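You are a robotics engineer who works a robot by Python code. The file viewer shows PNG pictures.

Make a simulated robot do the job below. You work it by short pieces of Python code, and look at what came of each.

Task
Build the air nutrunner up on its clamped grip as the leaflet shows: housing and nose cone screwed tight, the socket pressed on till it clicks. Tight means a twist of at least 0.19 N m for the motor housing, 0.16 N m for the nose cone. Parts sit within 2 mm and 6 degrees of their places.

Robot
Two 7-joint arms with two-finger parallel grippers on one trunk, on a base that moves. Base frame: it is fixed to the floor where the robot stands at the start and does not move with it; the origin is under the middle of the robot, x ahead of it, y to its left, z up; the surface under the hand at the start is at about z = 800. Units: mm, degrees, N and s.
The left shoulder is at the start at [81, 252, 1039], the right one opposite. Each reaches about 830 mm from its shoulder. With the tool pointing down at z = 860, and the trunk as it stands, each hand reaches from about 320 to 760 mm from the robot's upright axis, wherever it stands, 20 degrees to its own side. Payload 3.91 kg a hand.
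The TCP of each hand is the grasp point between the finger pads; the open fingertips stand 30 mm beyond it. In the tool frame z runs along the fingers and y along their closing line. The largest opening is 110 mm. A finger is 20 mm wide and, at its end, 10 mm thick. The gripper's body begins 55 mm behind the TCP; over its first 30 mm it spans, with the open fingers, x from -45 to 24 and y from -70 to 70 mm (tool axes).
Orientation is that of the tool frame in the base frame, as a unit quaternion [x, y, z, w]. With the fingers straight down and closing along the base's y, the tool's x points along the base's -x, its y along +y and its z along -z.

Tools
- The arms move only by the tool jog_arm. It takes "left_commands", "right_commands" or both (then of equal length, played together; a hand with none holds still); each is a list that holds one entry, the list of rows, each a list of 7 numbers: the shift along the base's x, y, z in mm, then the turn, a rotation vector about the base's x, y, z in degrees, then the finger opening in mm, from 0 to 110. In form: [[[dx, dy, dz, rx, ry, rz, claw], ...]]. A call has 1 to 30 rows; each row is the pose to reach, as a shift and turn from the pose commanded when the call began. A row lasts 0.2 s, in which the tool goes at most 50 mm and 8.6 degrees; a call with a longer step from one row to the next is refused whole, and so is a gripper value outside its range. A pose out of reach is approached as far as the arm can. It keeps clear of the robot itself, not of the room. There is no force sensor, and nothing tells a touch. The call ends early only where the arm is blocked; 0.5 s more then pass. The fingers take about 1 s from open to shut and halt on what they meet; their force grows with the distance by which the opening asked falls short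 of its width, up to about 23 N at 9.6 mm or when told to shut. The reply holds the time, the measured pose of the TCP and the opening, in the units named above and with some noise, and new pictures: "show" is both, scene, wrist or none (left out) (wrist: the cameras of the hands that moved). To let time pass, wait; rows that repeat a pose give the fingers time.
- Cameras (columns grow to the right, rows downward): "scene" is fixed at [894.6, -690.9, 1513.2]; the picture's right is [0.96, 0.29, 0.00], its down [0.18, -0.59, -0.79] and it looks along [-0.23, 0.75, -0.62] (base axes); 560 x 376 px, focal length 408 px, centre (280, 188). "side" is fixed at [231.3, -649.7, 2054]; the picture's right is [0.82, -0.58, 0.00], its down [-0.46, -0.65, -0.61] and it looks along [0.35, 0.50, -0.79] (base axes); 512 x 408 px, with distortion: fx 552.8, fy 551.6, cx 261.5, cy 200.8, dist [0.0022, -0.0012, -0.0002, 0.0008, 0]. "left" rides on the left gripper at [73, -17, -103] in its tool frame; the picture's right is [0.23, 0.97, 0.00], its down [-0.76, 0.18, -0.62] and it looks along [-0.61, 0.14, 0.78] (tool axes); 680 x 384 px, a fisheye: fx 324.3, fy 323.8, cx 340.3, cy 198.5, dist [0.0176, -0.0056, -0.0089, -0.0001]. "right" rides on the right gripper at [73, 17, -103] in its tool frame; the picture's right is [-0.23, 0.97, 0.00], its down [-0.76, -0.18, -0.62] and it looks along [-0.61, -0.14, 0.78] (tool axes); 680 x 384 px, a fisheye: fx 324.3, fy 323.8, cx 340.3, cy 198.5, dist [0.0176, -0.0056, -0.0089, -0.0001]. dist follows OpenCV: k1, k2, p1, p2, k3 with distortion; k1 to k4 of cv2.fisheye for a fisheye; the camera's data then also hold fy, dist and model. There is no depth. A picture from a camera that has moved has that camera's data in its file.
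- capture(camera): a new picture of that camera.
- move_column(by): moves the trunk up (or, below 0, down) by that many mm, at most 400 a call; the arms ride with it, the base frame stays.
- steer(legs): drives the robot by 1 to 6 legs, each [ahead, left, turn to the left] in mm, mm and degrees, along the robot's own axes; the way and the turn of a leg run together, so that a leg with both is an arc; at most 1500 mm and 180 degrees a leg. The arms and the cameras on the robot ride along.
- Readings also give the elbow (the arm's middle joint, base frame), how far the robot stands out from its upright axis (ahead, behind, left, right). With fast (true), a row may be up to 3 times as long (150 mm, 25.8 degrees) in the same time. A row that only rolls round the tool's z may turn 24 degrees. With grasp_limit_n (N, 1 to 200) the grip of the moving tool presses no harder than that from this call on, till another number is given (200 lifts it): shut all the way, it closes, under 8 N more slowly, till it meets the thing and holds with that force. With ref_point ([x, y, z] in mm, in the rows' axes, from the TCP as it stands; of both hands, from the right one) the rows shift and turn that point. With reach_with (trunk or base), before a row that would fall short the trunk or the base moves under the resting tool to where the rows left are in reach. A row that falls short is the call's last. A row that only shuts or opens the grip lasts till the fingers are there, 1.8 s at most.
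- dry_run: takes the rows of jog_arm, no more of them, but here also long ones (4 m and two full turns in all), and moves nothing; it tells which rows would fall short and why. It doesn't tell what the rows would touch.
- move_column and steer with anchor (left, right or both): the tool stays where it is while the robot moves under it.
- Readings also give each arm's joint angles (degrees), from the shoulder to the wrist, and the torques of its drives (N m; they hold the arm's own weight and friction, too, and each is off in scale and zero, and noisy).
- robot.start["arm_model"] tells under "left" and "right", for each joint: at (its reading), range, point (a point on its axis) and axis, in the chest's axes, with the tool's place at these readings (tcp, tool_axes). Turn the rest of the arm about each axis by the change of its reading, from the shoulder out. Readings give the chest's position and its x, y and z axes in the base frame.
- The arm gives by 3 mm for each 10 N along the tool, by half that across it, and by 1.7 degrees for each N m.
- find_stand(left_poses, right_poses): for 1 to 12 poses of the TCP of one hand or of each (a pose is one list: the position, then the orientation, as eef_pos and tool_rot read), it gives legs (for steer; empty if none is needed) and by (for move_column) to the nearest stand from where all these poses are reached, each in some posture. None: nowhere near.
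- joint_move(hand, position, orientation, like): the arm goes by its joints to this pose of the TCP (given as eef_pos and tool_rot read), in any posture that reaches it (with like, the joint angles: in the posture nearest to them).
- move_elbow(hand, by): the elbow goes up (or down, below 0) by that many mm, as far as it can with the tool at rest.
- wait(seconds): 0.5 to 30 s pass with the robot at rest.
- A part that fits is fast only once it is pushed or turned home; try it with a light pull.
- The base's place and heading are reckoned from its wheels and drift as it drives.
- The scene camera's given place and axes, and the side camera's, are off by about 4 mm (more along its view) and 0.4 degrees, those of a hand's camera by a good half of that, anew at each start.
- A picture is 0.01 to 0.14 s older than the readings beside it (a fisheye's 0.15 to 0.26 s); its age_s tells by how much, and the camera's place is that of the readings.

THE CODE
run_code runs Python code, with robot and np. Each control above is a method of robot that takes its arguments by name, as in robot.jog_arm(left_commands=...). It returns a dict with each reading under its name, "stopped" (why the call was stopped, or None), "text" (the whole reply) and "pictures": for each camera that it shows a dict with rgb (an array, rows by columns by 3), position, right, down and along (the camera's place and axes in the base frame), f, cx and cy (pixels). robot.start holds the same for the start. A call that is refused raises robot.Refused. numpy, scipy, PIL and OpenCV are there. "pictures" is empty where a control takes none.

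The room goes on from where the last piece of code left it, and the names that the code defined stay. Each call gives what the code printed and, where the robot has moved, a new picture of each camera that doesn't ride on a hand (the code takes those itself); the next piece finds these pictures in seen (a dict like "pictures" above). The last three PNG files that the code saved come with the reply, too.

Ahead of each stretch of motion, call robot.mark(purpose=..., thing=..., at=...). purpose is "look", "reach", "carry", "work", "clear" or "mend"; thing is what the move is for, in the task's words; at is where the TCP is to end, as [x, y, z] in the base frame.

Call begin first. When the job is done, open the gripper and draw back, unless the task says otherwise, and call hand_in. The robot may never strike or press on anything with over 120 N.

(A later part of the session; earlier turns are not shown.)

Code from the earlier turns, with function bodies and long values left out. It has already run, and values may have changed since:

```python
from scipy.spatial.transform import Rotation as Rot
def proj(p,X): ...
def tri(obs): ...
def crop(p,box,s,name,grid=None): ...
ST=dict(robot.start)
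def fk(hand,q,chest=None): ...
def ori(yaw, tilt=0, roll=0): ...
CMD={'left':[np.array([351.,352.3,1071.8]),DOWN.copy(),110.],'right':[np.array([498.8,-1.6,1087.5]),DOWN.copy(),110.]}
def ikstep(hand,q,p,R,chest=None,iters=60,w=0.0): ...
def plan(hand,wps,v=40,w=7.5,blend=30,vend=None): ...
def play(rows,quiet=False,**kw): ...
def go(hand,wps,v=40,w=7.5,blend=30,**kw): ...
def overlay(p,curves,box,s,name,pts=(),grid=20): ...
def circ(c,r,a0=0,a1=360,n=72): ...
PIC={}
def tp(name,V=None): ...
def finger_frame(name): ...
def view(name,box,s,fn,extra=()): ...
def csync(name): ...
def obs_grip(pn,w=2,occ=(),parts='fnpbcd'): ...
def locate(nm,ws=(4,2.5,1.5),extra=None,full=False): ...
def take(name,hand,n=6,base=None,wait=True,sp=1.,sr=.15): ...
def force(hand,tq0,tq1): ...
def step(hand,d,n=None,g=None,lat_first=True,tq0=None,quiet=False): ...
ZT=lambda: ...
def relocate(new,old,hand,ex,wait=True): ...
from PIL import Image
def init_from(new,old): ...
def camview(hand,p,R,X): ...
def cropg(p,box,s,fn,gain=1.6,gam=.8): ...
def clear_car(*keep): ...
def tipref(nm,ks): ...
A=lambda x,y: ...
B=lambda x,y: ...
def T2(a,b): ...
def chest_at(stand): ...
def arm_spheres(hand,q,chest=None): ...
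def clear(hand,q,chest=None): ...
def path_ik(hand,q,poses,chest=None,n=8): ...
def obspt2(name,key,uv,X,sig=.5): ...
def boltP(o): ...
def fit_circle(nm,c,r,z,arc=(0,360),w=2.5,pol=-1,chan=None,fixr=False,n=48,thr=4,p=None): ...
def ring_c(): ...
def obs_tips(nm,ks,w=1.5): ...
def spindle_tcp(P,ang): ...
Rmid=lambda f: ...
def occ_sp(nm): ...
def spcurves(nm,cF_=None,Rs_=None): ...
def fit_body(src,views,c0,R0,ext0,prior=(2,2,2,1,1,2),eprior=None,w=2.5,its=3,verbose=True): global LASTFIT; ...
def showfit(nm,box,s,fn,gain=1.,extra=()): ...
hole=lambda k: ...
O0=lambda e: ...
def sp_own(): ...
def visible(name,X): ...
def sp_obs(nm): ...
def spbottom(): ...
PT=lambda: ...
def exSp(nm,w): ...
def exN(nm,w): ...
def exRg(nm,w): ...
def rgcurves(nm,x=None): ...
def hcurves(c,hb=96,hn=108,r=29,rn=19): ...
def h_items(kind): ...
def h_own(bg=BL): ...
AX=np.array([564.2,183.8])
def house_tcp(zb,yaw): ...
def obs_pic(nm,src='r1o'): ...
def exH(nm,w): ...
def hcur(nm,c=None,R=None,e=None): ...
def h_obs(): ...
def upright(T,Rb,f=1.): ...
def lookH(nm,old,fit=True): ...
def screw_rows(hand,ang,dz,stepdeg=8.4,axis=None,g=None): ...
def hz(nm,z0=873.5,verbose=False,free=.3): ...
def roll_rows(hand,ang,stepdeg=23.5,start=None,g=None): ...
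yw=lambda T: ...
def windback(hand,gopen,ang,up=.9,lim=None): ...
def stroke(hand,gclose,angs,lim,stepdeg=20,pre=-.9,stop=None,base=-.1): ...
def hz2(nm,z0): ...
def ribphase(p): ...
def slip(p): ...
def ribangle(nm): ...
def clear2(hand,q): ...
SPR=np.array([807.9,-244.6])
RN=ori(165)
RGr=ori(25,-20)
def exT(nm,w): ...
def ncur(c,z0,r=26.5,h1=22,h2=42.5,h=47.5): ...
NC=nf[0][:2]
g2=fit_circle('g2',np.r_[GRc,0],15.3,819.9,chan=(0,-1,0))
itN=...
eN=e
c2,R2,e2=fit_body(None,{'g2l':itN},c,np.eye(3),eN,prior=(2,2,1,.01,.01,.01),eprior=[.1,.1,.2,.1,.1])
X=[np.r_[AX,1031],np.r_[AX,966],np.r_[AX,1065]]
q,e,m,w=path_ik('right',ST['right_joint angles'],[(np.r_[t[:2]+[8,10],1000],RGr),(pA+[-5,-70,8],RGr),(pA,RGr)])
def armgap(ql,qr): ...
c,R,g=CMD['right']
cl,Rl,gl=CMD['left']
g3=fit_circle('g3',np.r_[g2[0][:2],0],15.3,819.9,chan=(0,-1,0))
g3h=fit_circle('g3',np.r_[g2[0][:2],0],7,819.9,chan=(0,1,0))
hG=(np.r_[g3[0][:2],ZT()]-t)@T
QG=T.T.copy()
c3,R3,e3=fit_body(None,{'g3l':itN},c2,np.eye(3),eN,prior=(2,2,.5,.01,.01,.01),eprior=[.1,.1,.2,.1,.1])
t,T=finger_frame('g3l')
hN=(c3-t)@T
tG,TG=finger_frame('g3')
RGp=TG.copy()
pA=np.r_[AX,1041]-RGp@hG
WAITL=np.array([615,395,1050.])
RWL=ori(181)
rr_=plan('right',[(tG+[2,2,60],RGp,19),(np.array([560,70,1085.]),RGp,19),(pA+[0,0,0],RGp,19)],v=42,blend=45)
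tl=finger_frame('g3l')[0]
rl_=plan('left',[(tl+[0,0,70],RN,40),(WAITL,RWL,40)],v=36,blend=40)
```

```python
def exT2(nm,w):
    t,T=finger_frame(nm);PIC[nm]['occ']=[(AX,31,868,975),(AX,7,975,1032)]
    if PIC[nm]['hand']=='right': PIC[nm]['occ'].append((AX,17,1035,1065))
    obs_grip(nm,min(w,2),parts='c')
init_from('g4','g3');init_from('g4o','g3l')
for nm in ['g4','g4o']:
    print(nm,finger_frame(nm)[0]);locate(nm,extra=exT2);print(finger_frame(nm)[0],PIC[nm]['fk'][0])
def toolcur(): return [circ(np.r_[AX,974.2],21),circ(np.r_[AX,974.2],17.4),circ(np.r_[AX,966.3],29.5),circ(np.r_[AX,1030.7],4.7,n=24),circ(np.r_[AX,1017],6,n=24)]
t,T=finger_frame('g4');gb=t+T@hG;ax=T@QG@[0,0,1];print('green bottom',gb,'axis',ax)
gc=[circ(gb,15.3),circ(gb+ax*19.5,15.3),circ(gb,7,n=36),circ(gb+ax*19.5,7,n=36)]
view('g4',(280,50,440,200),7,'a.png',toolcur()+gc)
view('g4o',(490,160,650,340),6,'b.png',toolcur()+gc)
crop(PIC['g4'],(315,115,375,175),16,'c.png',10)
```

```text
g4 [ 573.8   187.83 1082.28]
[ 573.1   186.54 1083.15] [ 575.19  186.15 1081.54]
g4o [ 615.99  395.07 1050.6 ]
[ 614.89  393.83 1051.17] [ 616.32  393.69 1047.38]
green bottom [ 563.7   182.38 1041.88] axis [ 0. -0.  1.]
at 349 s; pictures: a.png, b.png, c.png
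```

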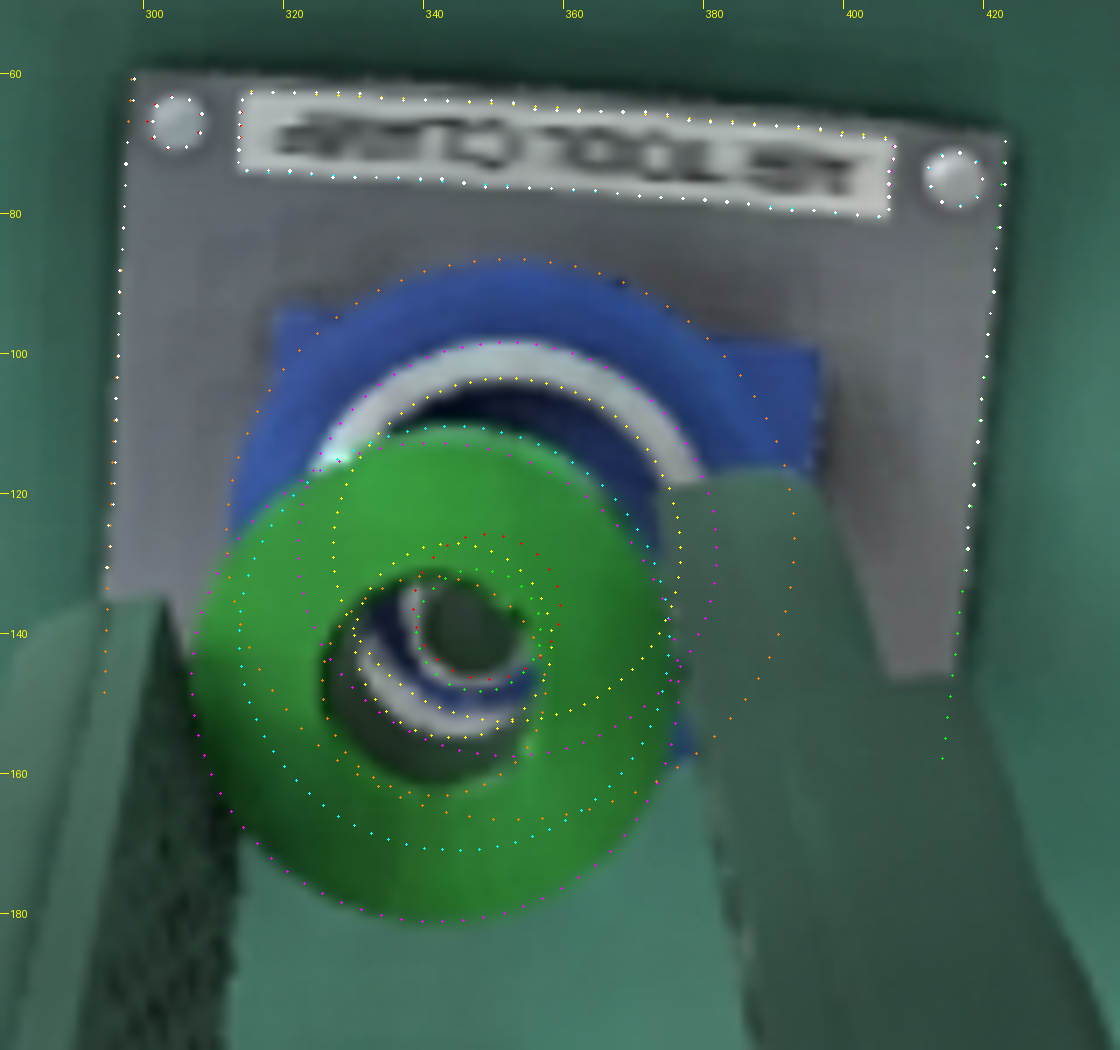

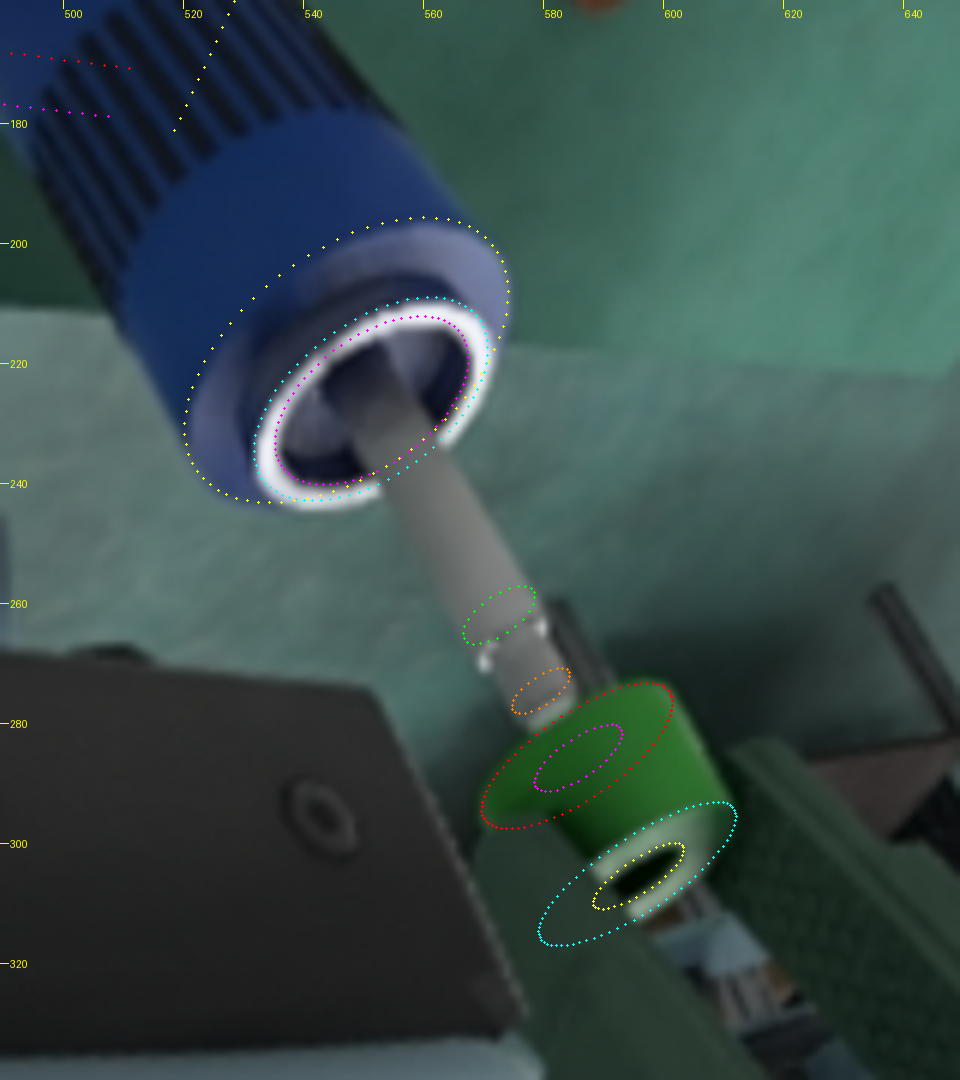

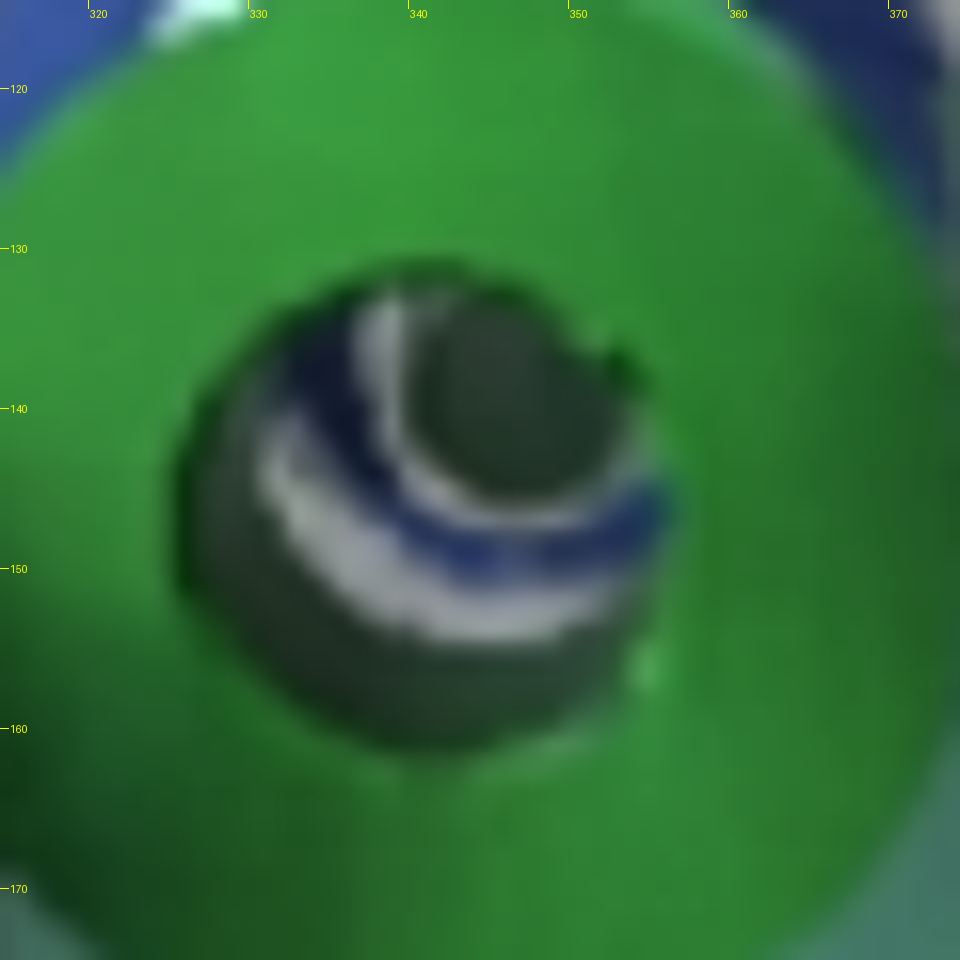

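```python
nk=[('c',O0,lambda e:e[0],(-80,80),dict(chan=(-1,0,0))),('c',O0,lambda e:e[1],(-80,80),dict(chan=(1,0,0)))]
nko=[('c',O0,lambda e:e[0],(-150,150),dict(chan=(-1,0,0))),('c',O0,lambda e:e[1],(-150,150),dict(chan=(1,0,0)))]
for nm in ['g4','g4o']: PIC[nm]['novis']=True
nk2=[('c',O0,lambda e:e[0],(-50,50),dict(chan=(-1,0,0))),('c',O0,lambda e:e[1],(-35,50),dict(chan=(1,0,0))),('c',O0,lambda e:e[1],(150,200),dict(chan=(1,0,0)))]
cn,_,en=fit_body(None,{'g4':nk2,'g4o':nko},np.r_[AX,974.5],np.eye(3),[21,17.4],prior=(2,2,2,.01,.01,.01),eprior=[.5,.5]);print('neck',cn)
showfit('g4',(300,80,400,180),8,'a.png')
crop(cropg(PIC['g4o'],0,0,0,1.5),(555,245,615,305),16,'b.png',10)
print(tri([(tp('g4'),346.6,139.3),(tp('g4o'),581.3,278.5)]))
```

```text
body d [-0.14, -0.02, 1.14, -0.0, 0.0, 0.0] ext [20.8, 17.47] sd [0.07, 0.11, 0.13, 0.01, 0.01, 0.01, 0.08, 0.07] [('g4', 29, 0.08), ('g4', 20, -0.01), ('g4', 10, 0.55), ('g4o', 60, -0.08), ('g4o', 60, -0.1)]
neck [564.06 183.78 975.64]
(array([ 563.62,  183.21, 1034.1 ]), [array([ 0.1, -0.1]), array([ 0.1, -0. ])])
at 349 s; pictures: a.png, b.png
```

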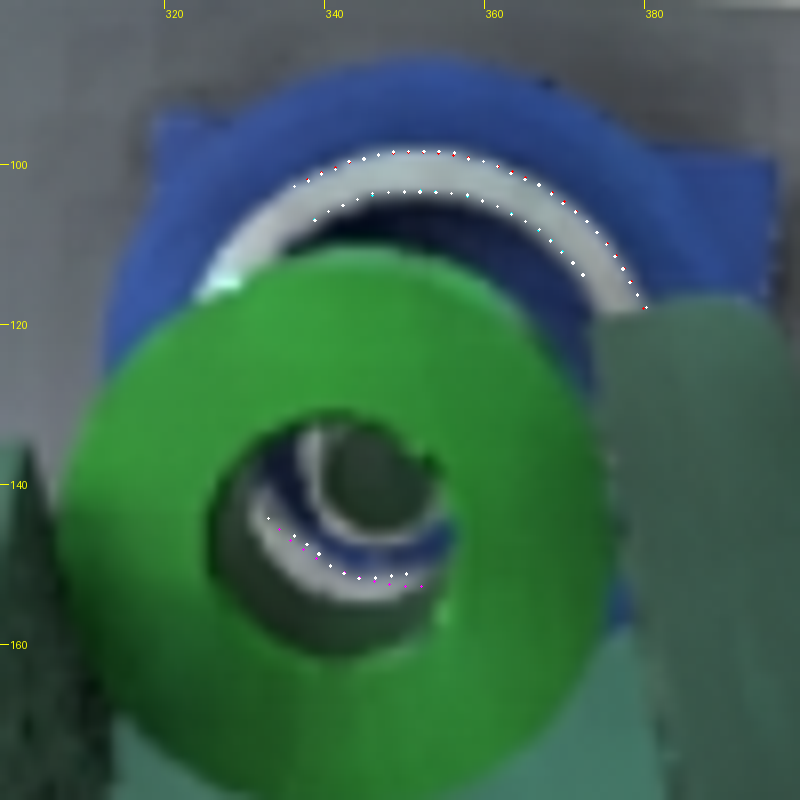

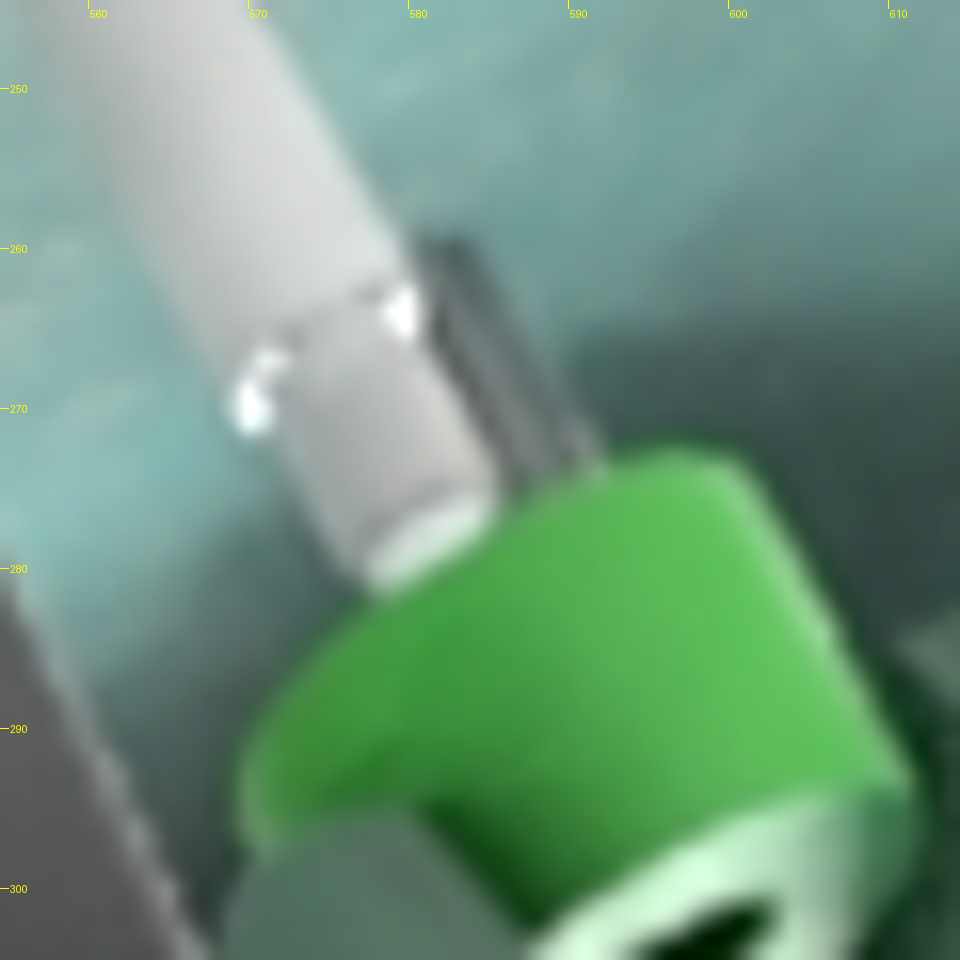

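```python
SPT=np.array([563.65,183.25,1034.1])
itG=[('c',lambda e:(0,0,e[0]),lambda e:e[1],(60,300),dict(chan=(1,-2,1))),('c',lambda e:(0,0,e[0]),lambda e:e[2],(110,230),dict(chan=(0,1,0))),('c',O0,lambda e:e[1],(-40,40),dict(chan=(1,-2,1)))]
itGo=[('c',O0,lambda e:e[1],(-85,85),dict(chan=(1,-2,1))),('s',lambda e:e[1],2,17,1,dict(chan=(0,-1,0))),('s',lambda e:e[1],1,6,-1,dict(chan=(1,-2,1))),('c',lambda e:(0,0,e[0]),lambda e:e[1],(0,70),dict(chan=(-1,0,-1)))]
hG2,QG2,eG=fit_body('g4',{'g4':itG,'g4o':itGo},hG,QG,[19.5,15.3,6.8],prior=(1,1,1.5,1,1,.01),eprior=[1,.2,.3]);t,T=finger_frame('g4');print(t+T@hG2,T@QG2[:,2])
d=SPT-(t+T@hG2);print(d)
showfit('g4o',(555,255,625,325),12,'b.png',1.4)
csync('g4');tq0=np.array(ST['right_joint torques'])
robot.mark(purpose='carry',thing='green clutch piece onto the spindle',at=(t+[d[0],d[1],-72]).round(1).tolist())
step('right',[d[0]*.85,d[1]*.85,1024.3-(t+T@hG2)[2]],n=4)
relocate('g5','g4','right',exT2);obs_pic('g5o','g4o')
t,T=finger_frame('g5');gb=t+T@hG2;ax=T@QG2[:,2];print(gb,ax)
gc=[circ(gb,15.3),circ(gb+ax*19.5,15.3),circ(gb,6.5,n=36),circ(gb+ax*19.5,6.8,n=36),circ(SPT,3.7,n=24),circ(SPT-[0,0,12.6],6,n=24)]
overlay(tp('g5'),gc,(300,100,390,190),11,'a.png');overlay(cropg(tp('g5o'),0,0,0,1.4),gc,(545,240,615,310),12,'c.png')
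```

```text
body d [0.14, -0.06, -0.31, -0.23, -0.5, 0.0] ext [20.74, 15.24, 6.3] sd [0.08, 0.2, 0.13, 0.61, 0.52, 0.01, 0.7, 0.06, 0.14] [('g4', 34, -0.06), ('g4', 10, -0.03), ('g4', 16, 0.09), ('g4o', 28, 0.02), ('g4o', 14, -0.02)]
[ 563.84  182.32 1041.57] [-0.01  0.    1.  ]
[-0.19  0.93 -7.47]
asked [-0.16, 0.79, -17.27] moved [-1.9, 0.13, -17.4] force [-0.15  0.35 -0.96]
vision [ -1.79  -0.09 -16.47] fk [ -1.97   0.23 -17.4 ] read [ -1.9   0.7 -18. ] cam [ -1.4  -0.2 -15.7] cmd [ -0.62  -0.74 -16.39]
[ 562.1  182.3 1025.1] [-0.  0.  1.]
at 351 s; pictures: scene, side, b.png, a.png, c.png
```

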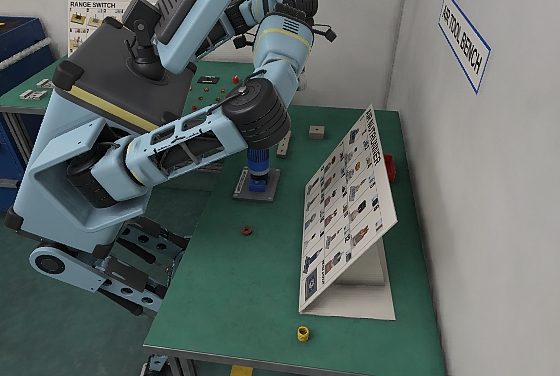

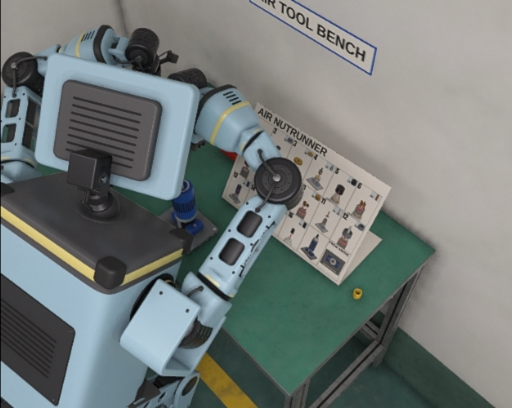

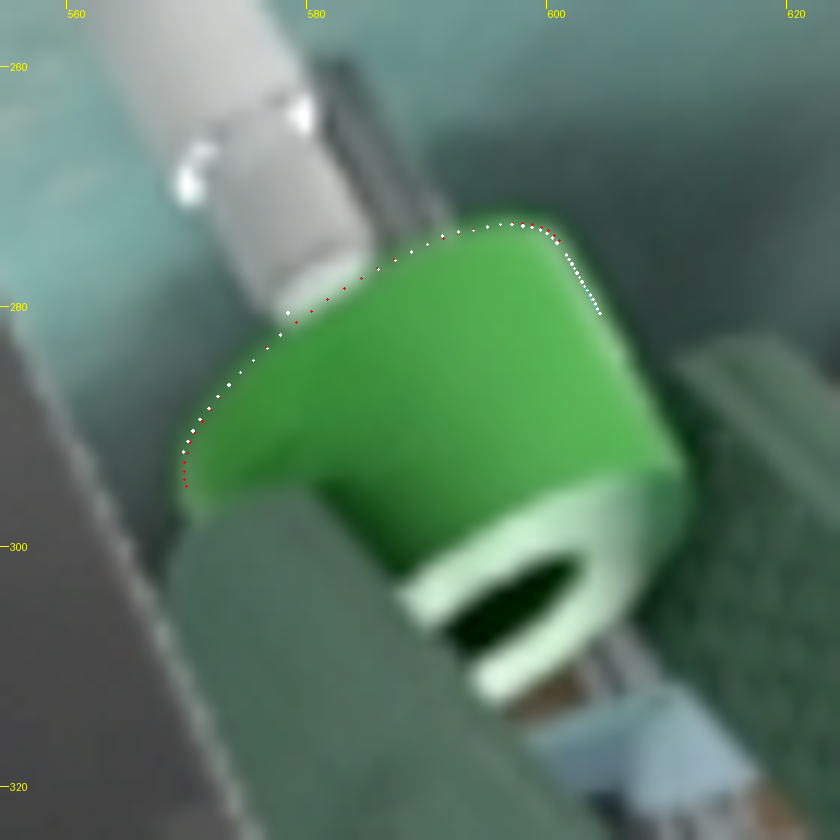

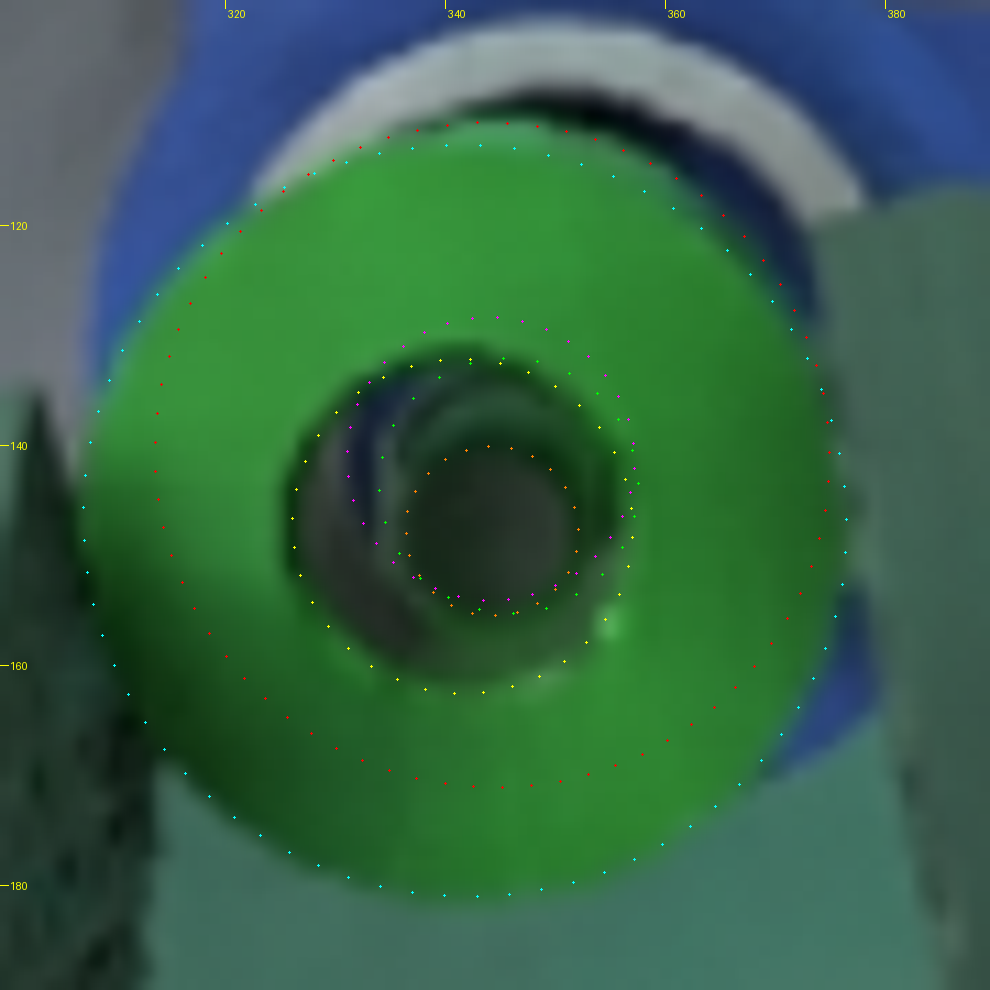

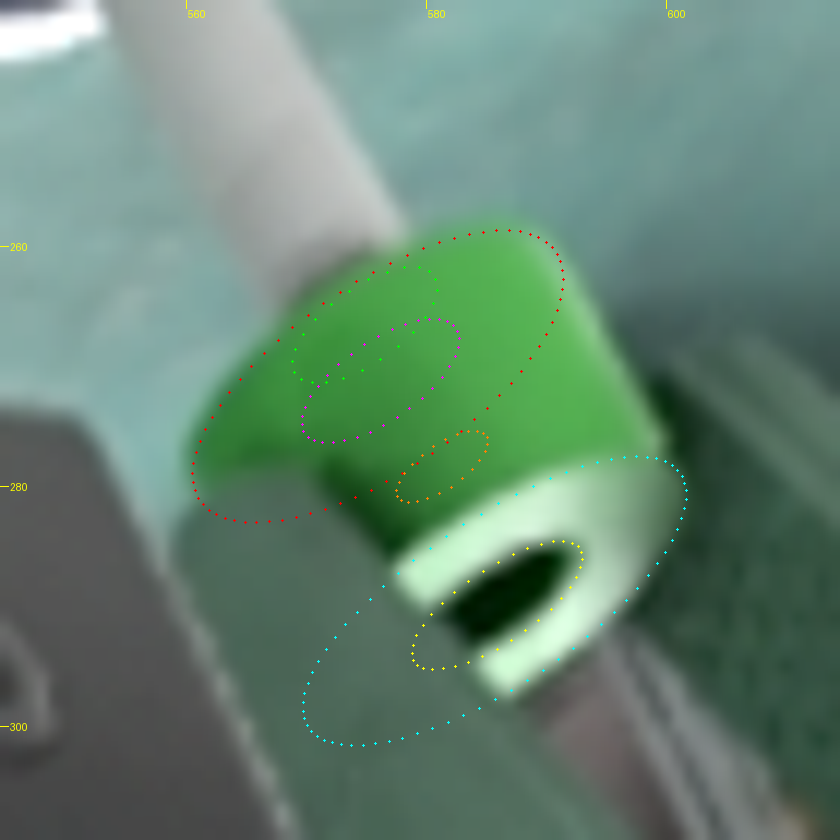

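```python
csync('g5')
step('right',[1.55*.85,.95*.85,-1.0],n=2)
relocate('g6','g5','right',exT2);obs_pic('g6o','g4o')
def gshow(nm):
    t,T=finger_frame(nm);gb=t+T@hG2;ax=T@QG2[:,2];print(gb,ax,'to spindle',SPT-gb)
    gc=[circ(gb,15.3),circ(gb+ax*19.5,15.3),circ(gb,6.5,n=36),circ(gb+ax*19.5,6.8,n=36),circ(SPT,3.7,n=24),circ(SPT-[0,0,12.6],6,n=24)]
    overlay(tp(nm),gc,(300,100,390,190),11,'a.png');u=proj(tp(nm+'o'),gb+ax*8).astype(int);overlay(cropg(tp(nm+'o'),0,0,0,1.4),gc,(u[0]-40,u[1]-40,u[0]+40,u[1]+40),11,'c.png');return gb
gb=gshow('g6')
```

```text
asked [1.32, 0.81, -1.0] moved [2.16, 1.33, -0.37] force [-0.5  0.8  1.5]
vision [ 1.57  1.58 -0.95] fk [ 1.78  1.21 -0.6 ] read [1.3 0.  0.4] cam [ 1.   2.2 -3.3] cmd [-0.31 -0.08 -0.2 ]
[ 563.6  183.8 1024.1] [-0.  0.  1.] to spindle [ 0.  -0.6 10. ]
at 352 s; pictures: scene, side, a.png, c.png
```

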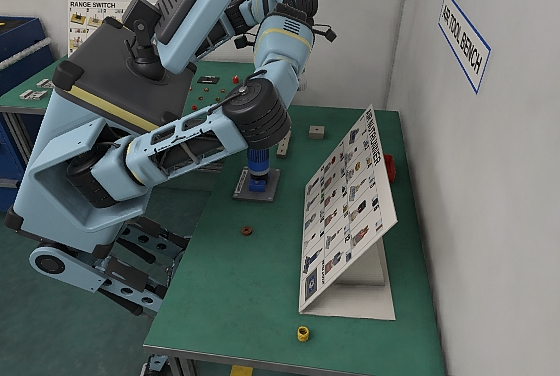

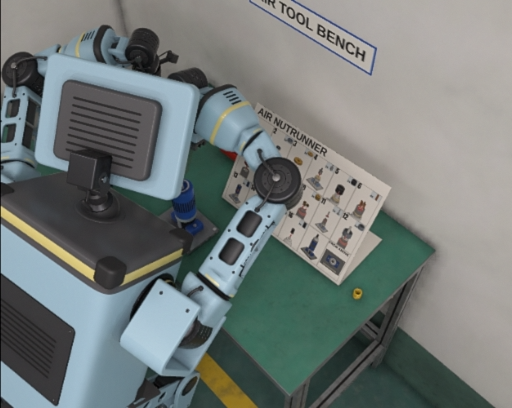

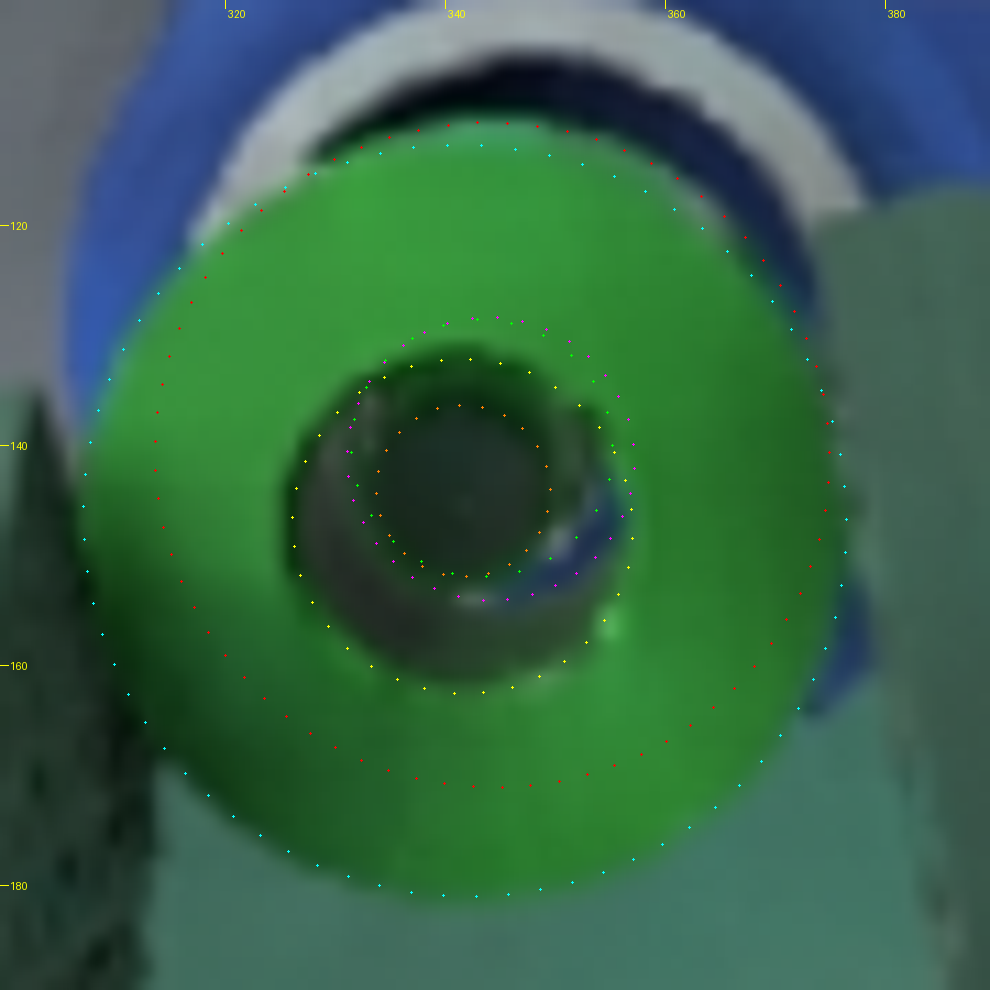

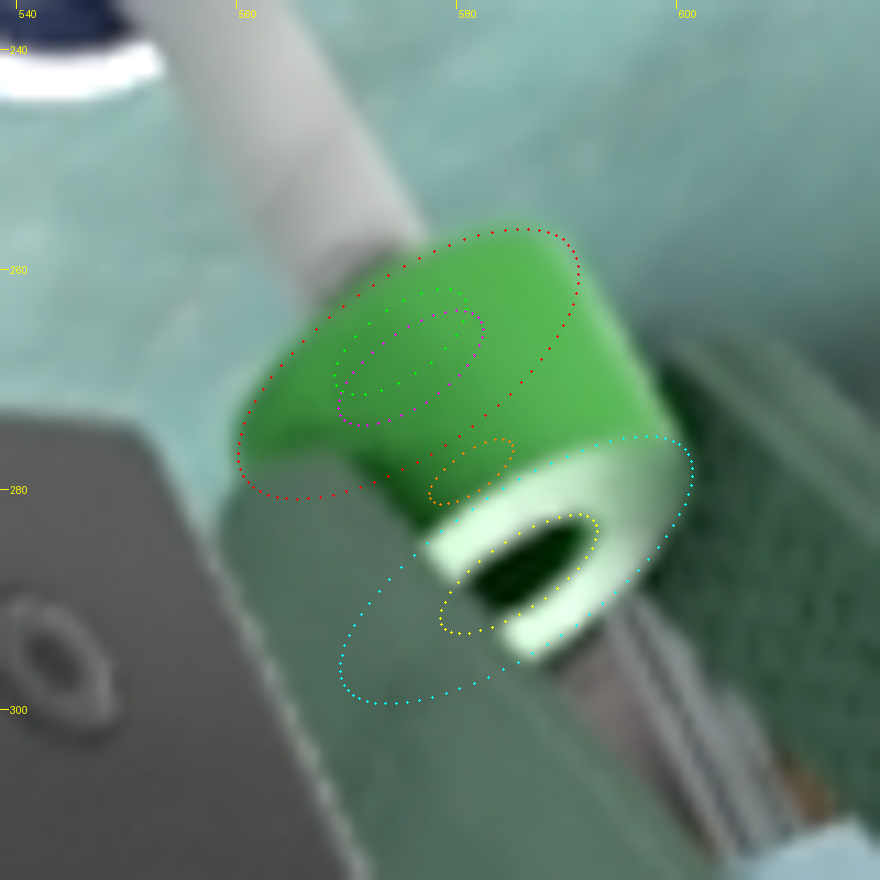

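```python
csync('g6');tq0=np.array(ST['right_joint torques'])
m,F=step('right',[.2,-.2,-6.],n=3,tq0=tq0)
relocate('g7','g6','right',exT2);obs_pic('g7o','g4o');gb=gshow('g7')
```

```text
asked [0.2, -0.2, -6.0] moved [1.39, -0.32, -6.22] force [ 0.6 -1.9  0.1]
vision [ 1.41 -0.01 -6.62] fk [ 0.81  0.01 -6.39] read [ 2.1 -0.2 -6.2] cam [ 2.  -0.3 -4.9] cmd [ 0.45  0.57 -5.95]
[ 565.   183.7 1017.5] [-0.  0.  1.] to spindle [-1.3 -0.5 16.6]
at 354 s; pictures: scene, side, a.png, c.png
```

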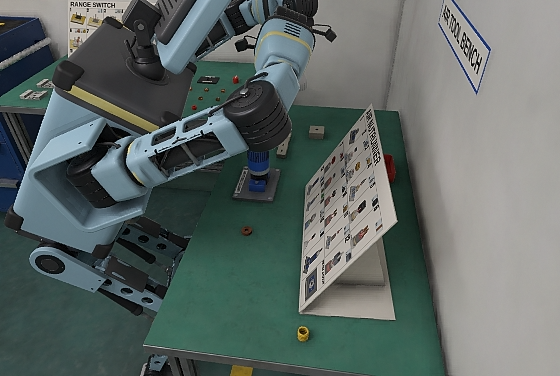

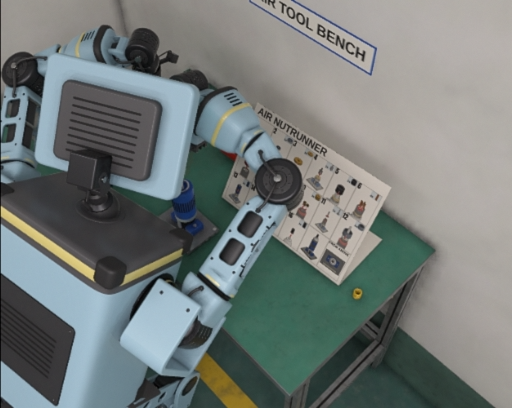

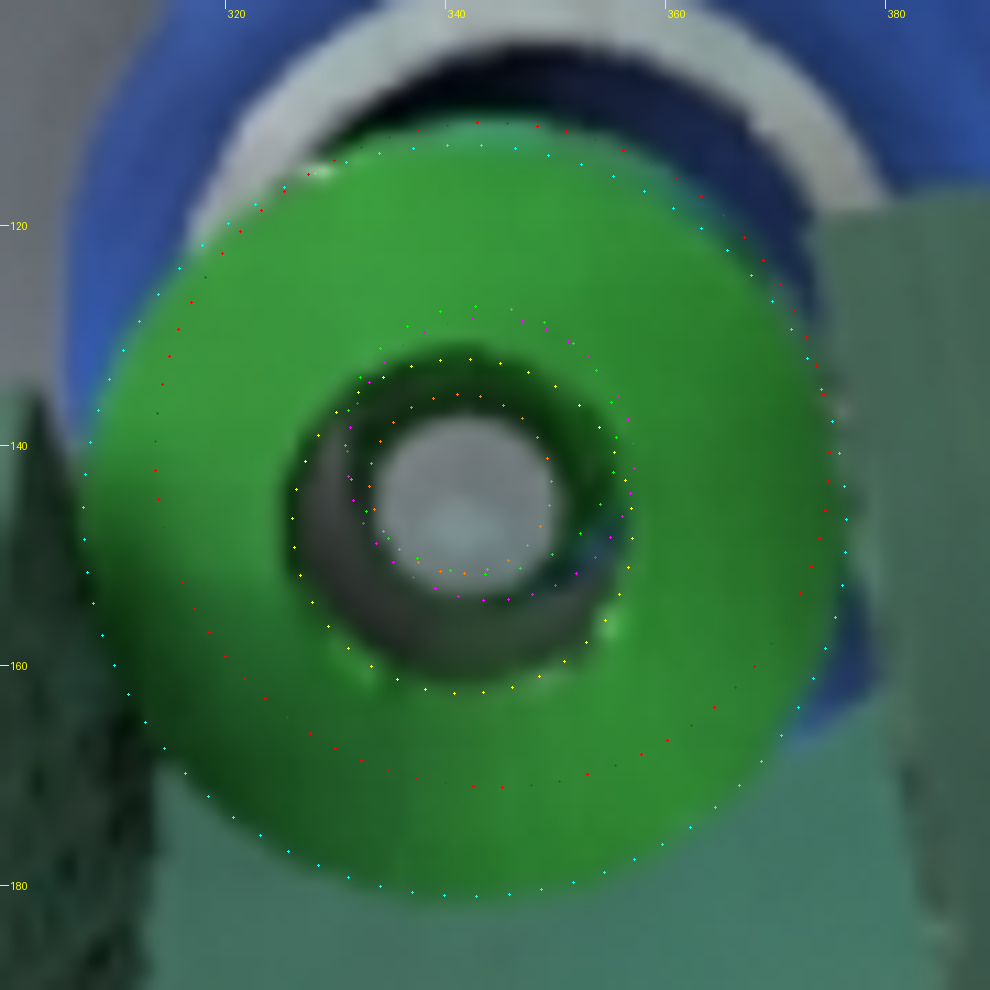

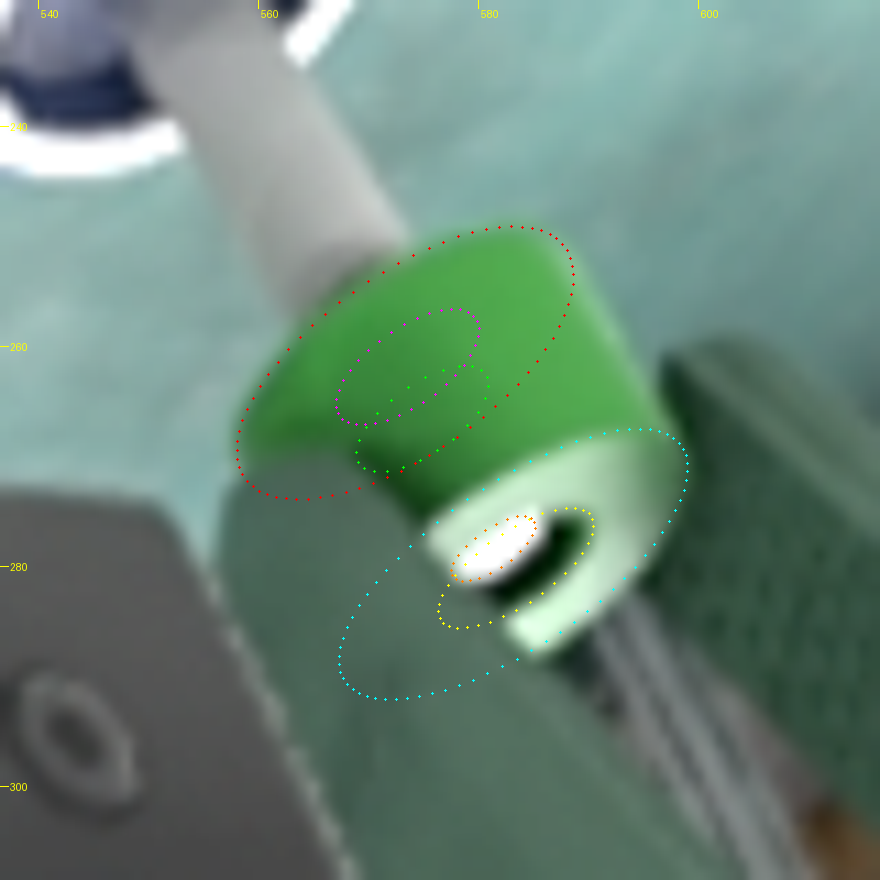

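```python
csync('g7');c,R,g=CMD['right']
tgt=c+[-.9,0,969.8-gb[2]]
go('right',[(tgt,R,19)],v=12);print(force('right',tq0,np.array(ST['right_joint torques'])))
relocate('g8','g7','right',exT2);obs_pic('g8o','g4o');gb=gshow('g8')
```

```text
right t 355.0 pos [ 574.9  186.8 1011. ] meas-cmd [1.5, -1.21, -0.37] drot [-0.24, 0.17, 0.11] open 30.3 q [142.0, 9.0, -86.0, 92.0, -51.0, 99.0, -98.0]
[ 1.6  0.  -1.3]
vision [ -1.64  -0.21 -46.46] fk [ -2.68  -0.48 -46.14] read [ -1.1   0.4 -46.8] cam [ -1.8   0.5 -46. ] cmd [  0.31   0.19 -48.36]
[563.4 183.6 971.1] [-0.  0.  1.] to spindle [ 0.3 -0.3 63. ]
at 356 s; pictures: scene, side, a.png, c.png
```

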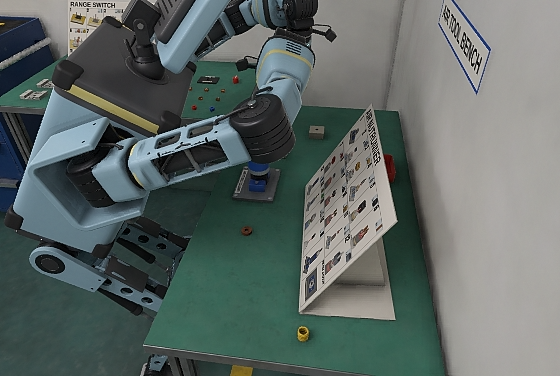

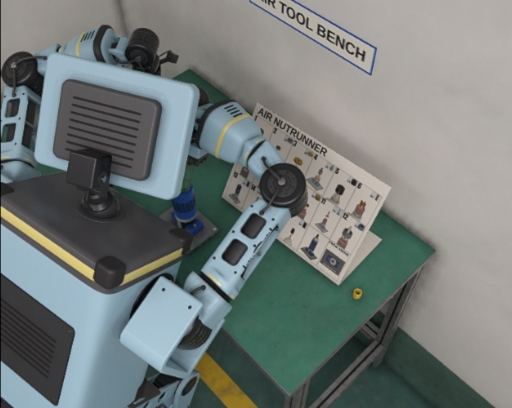

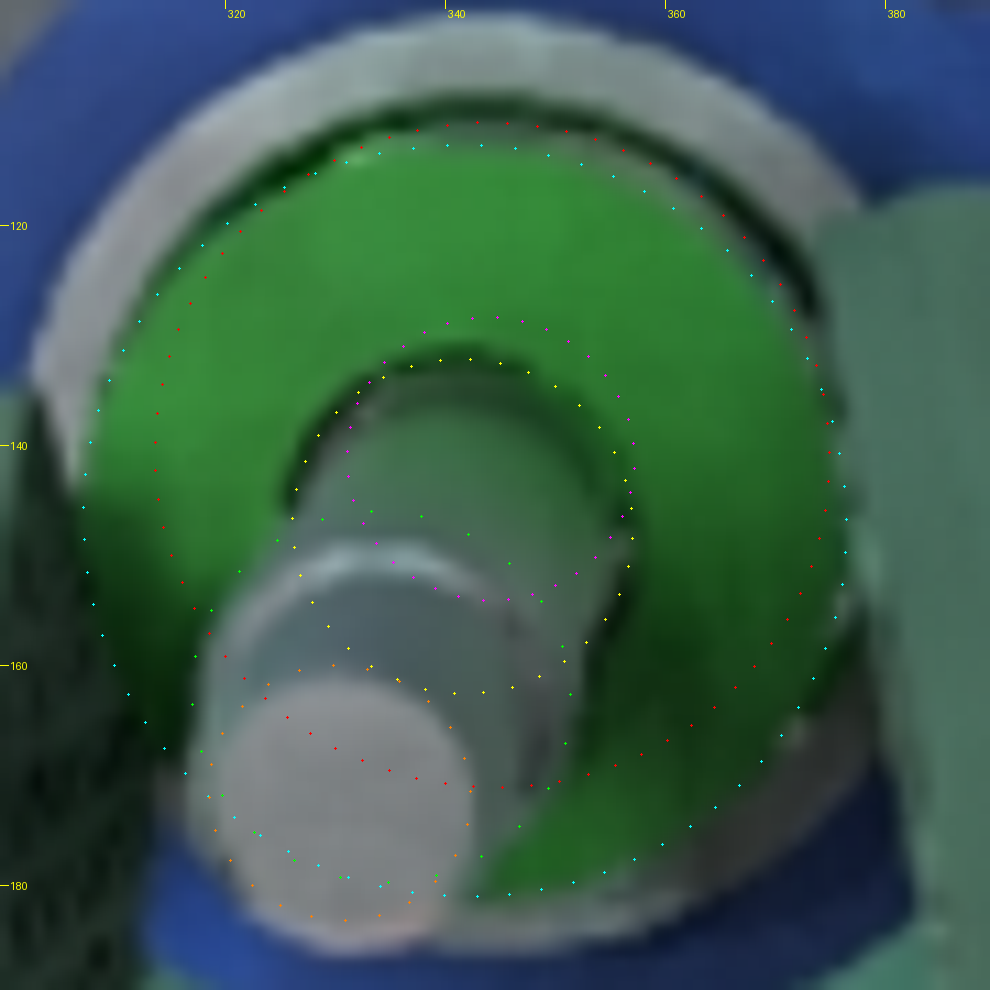

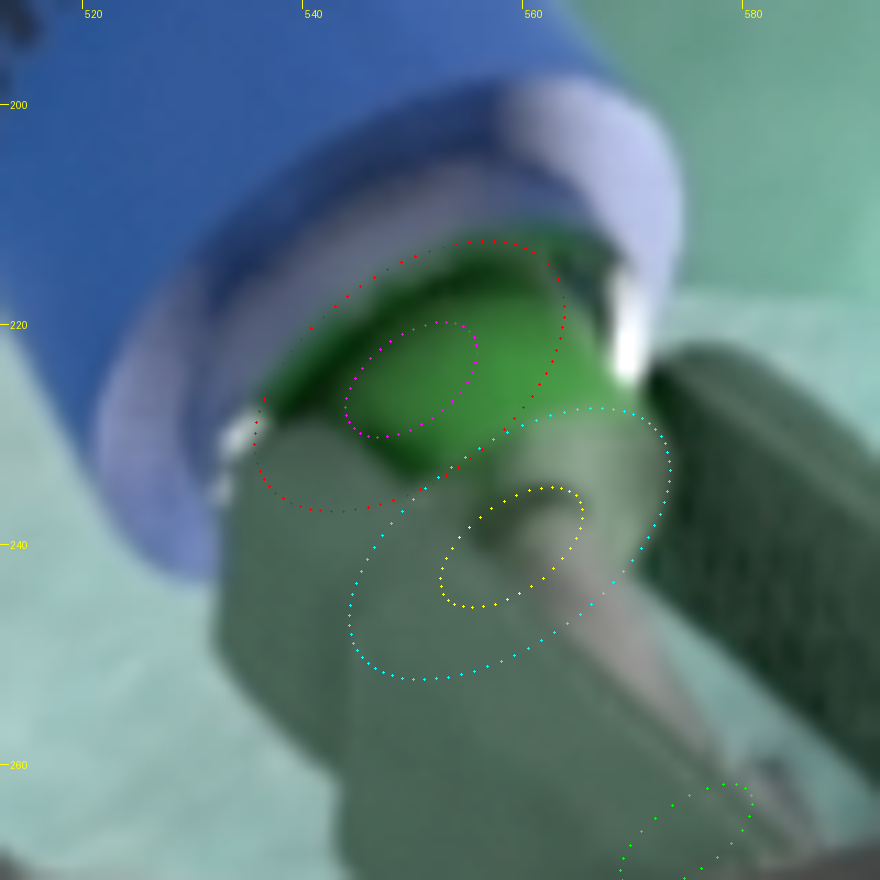

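```python
q0=ST['right_joint angles'];c0=finger_frame('g8')[0]
def path2(hand,q,poses,n=8):
    t,T=fk(hand,q)[:2];worst={};emax=0;mm=999;qs=[]
    for p,R in poses:
        rv=Rot.from_matrix(R@T.T).as_rotvec()
        for s in np.linspace(0,1,n+1)[1:]:
            q,e,m,pts=ikstep(hand,q,t+(np.array(p)-t)*s,Rot.from_rotvec(rv*s).as_matrix()@T,None,25,0.);qs.append(q)
            emax=max(emax,e);mm=min(mm,m)
            for k,v in clear2(hand,q).items():
                if k not in worst or v[0]<worst[k][0]: worst[k]=v
        t,T=np.array(p,float),R
    return q,round(emax,1),round(mm),worst,qs
print(SPR)
for yaw in (-77,-90,-65):
  for tilt in (0,-10,-20):
    R=ori(yaw,tilt);pg=np.r_[SPR[:2],ZT()+14]-R[:,2]*25
    q,e,m,w,qs=path2('right',q0,[(c0+[0,0,75],RGp),(np.array([730,-190,1010.]),R),(pg-R[:,2]*55,R),(pg,R)])
    print(yaw,tilt,'spring',q.round(),e,m,w)
    for y2 in (25,0,-30):
        R2=ori(y2,tilt);pa=np.r_[AX,1042+14]-R2[:,2]*25
        q2,e,m,w,qs=path2('right',q,[(pg+[0,0,60],R),(np.array([730,-190,1020.]),R),(pa+[0,-60,10],R2),(pa,R2),(pa-[0,0,55],R2)],5)
        print('      back',y2,q2.round(),e,m,w['leaf'],w['tool'])
```

```text
[ 807.9 -244.6]
-77 0 spring [ 142.   79. -114.  105.  -88.   84.  -57.] 0.0 8 {'leaf': (17, 'fing'), 'wall': (182, 'body'), 'table': (-13, 'fing'), 'tool': (38, 'body')}
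      back 25 [151.  12. -88. 105. -61.  90. -91.] 0.0 7 (17, 'fing') (41, 'body')
      back 0 [154.  12. -90. 105. -60.  88. -67.] 0.0 7 (17, 'fing') (41, 'body')
      back -30 [156.  12. -93. 105. -58.  86. -39.] 0.0 7 (17, 'fing') (41, 'body')
-77 -10 spring [ 140.   82. -111.  101.  -80.   80.  -65.] 0.0 8 {'leaf': (18, 'fing'), 'wall': (179, 'body'), 'table': (-13, 'fing'), 'tool': (38, 'body')}
      back 25 [148.  11. -88.  98. -55.  94. -96.] 0.0 11 (18, 'fing') (40, 'body')
      back 0 [150.  14. -90. 101. -54.  89. -72.] 0.0 11 (18, 'fing') (40, 'body')
      back -30 [153.  16. -92. 105. -54.  82. -42.] 0.0 11 (18, 'fing') (40, 'body')
-77 -20 spring [ 136.   84. -108.   97.  -70.   78.  -73.] 0.0 8 {'leaf': (19, 'fing'), 'wall': (177, 'body'), 'table': (-13, 'fing'), 'tool': (38, 'body')}
      back 25 [145.   9. -88.  91. -49.  99. -99.] 0.0 10 (19, 'fing') (42, 'body')
      back 0 [146.  15. -89.  97. -48.  89. -76.] 0.0 16 (19, 'fing') (42, 'body')
      back -30 [149.  21. -91. 105. -50.  78. -46.] 0.0 15 (19, 'fing') (42, 'body')
-90 0 spring [ 145.   79. -117.  105.  -88.   83.  -44.] 0.0 8 {'leaf': (6, 'cam'), 'wall': (183, 'body'), 'table': (-13, 'fing'), 'tool': (38, 'body')}
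      back 25 [152.  12. -88. 105. -61.  90. -91.] 0.0 7 (12, 'cam') (41, 'body')
      back 0 [154.  12. -91. 105. -60.  88. -67.] 0.0 7 (12, 'cam') (41, 'body')
      back -30 [157.  12. -93. 105. -58.  86. -39.] 0.0 7 (12, 'cam') (41, 'body')
-90 -10 spring [ 142.   83. -114.  103.  -81.   78.  -51.] 0.0 8 {'leaf': (17, 'cam'), 'wall': (186, 'body'), 'table': (-13, 'fing'), 'tool': (38, 'body')}
      back 25 [149.  11. -88.  98. -55.  94. -96.] 0.0 10 (18, 'fing') (40, 'body')
      back 0 [150.  14. -90. 101. -54.  88. -72.] 0.0 10 (18, 'fing') (40, 'body')
      back -30 [153.  16. -92. 105. -54.  81. -43.] 0.0 10 (18, 'fing') (40, 'body')
-90 -20 spring [ 139.   87. -111.  101.  -73.   74.  -59.] 0.0 8 {'leaf': (19, 'fing'), 'wall': (188, 'body'), 'table': (-13, 'fing'), 'tool': (38, 'body')}
      back 25 [145.   9. -88.  91. -49.  98. -99.] 0.0 10 (19, 'fing') (42, 'body')
      back 0 [147.  15. -90.  97. -48.  89. -76.] 0.0 14 (19, 'fing') (42, 'body')
      back -30 [149.  21. -92. 105. -50.  77. -47.] 0.0 13 (19, 'fing') (42, 'body')
-65 0 spring [ 140.   79. -112.  105.  -88.   84.  -69.] 0.0 8 {'leaf': (9, 'body'), 'wall': (178, 'body'), 'table': (-13, 'fing'), 'tool': (38, 'body')}
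      back 25 [151.  12. -88. 105. -62.  91. -91.] 0.0 7 (10, 'body') (41, 'body')
      back 0 [153.  12. -90. 105. -60.  89. -67.] 0.0 7 (10, 'body') (41, 'body')
      back -30 [156.  12. -92. 105. -58.  87. -38.] 0.0 7 (10, 'body') (41, 'body')
-65 -10 spring [ 137.   81. -108.  100.  -79.   82.  -77.] 0.0 8 {'leaf': (18, 'fing'), 'wall': (170, 'body'), 'table': (-13, 'fing'), 'tool': (38, 'body')}
      back 25 [148.  11. -87.  98. -55.  95. -95.] 0.0 10 (18, 'fing') (40, 'body')
      back 0 [150.  14. -89. 101. -54.  89. -72.] 0.0 10 (18, 'fing') (40, 'body')
      back -30 [152.  16. -92. 105. -55.  82. -42.] 0.0 10 (18, 'fing') (40, 'body')
-65 -20 spring [ 133.   81. -106.   93.  -69.   82.  -85.] 0.0 8 {'leaf': (19, 'fing'), 'wall': (163, 'body'), 'table': (-13, 'fing'), 'tool': (38, 'body')}
      back 25 [144.   9. -87.  91. -49.  99. -98.] 0.0 10 (19, 'fing') (42, 'body')
      back 0 [146.  15. -89.  97. -48.  90. -76.] 0.0 13 (19, 'fing') (42, 'body')
      back -30 [149.  21. -91. 105. -51.  78. -46.] 0.0 13 (19, 'fing') (42, 'body')
at 356 s; pictures: none, as the robot has not moved
```

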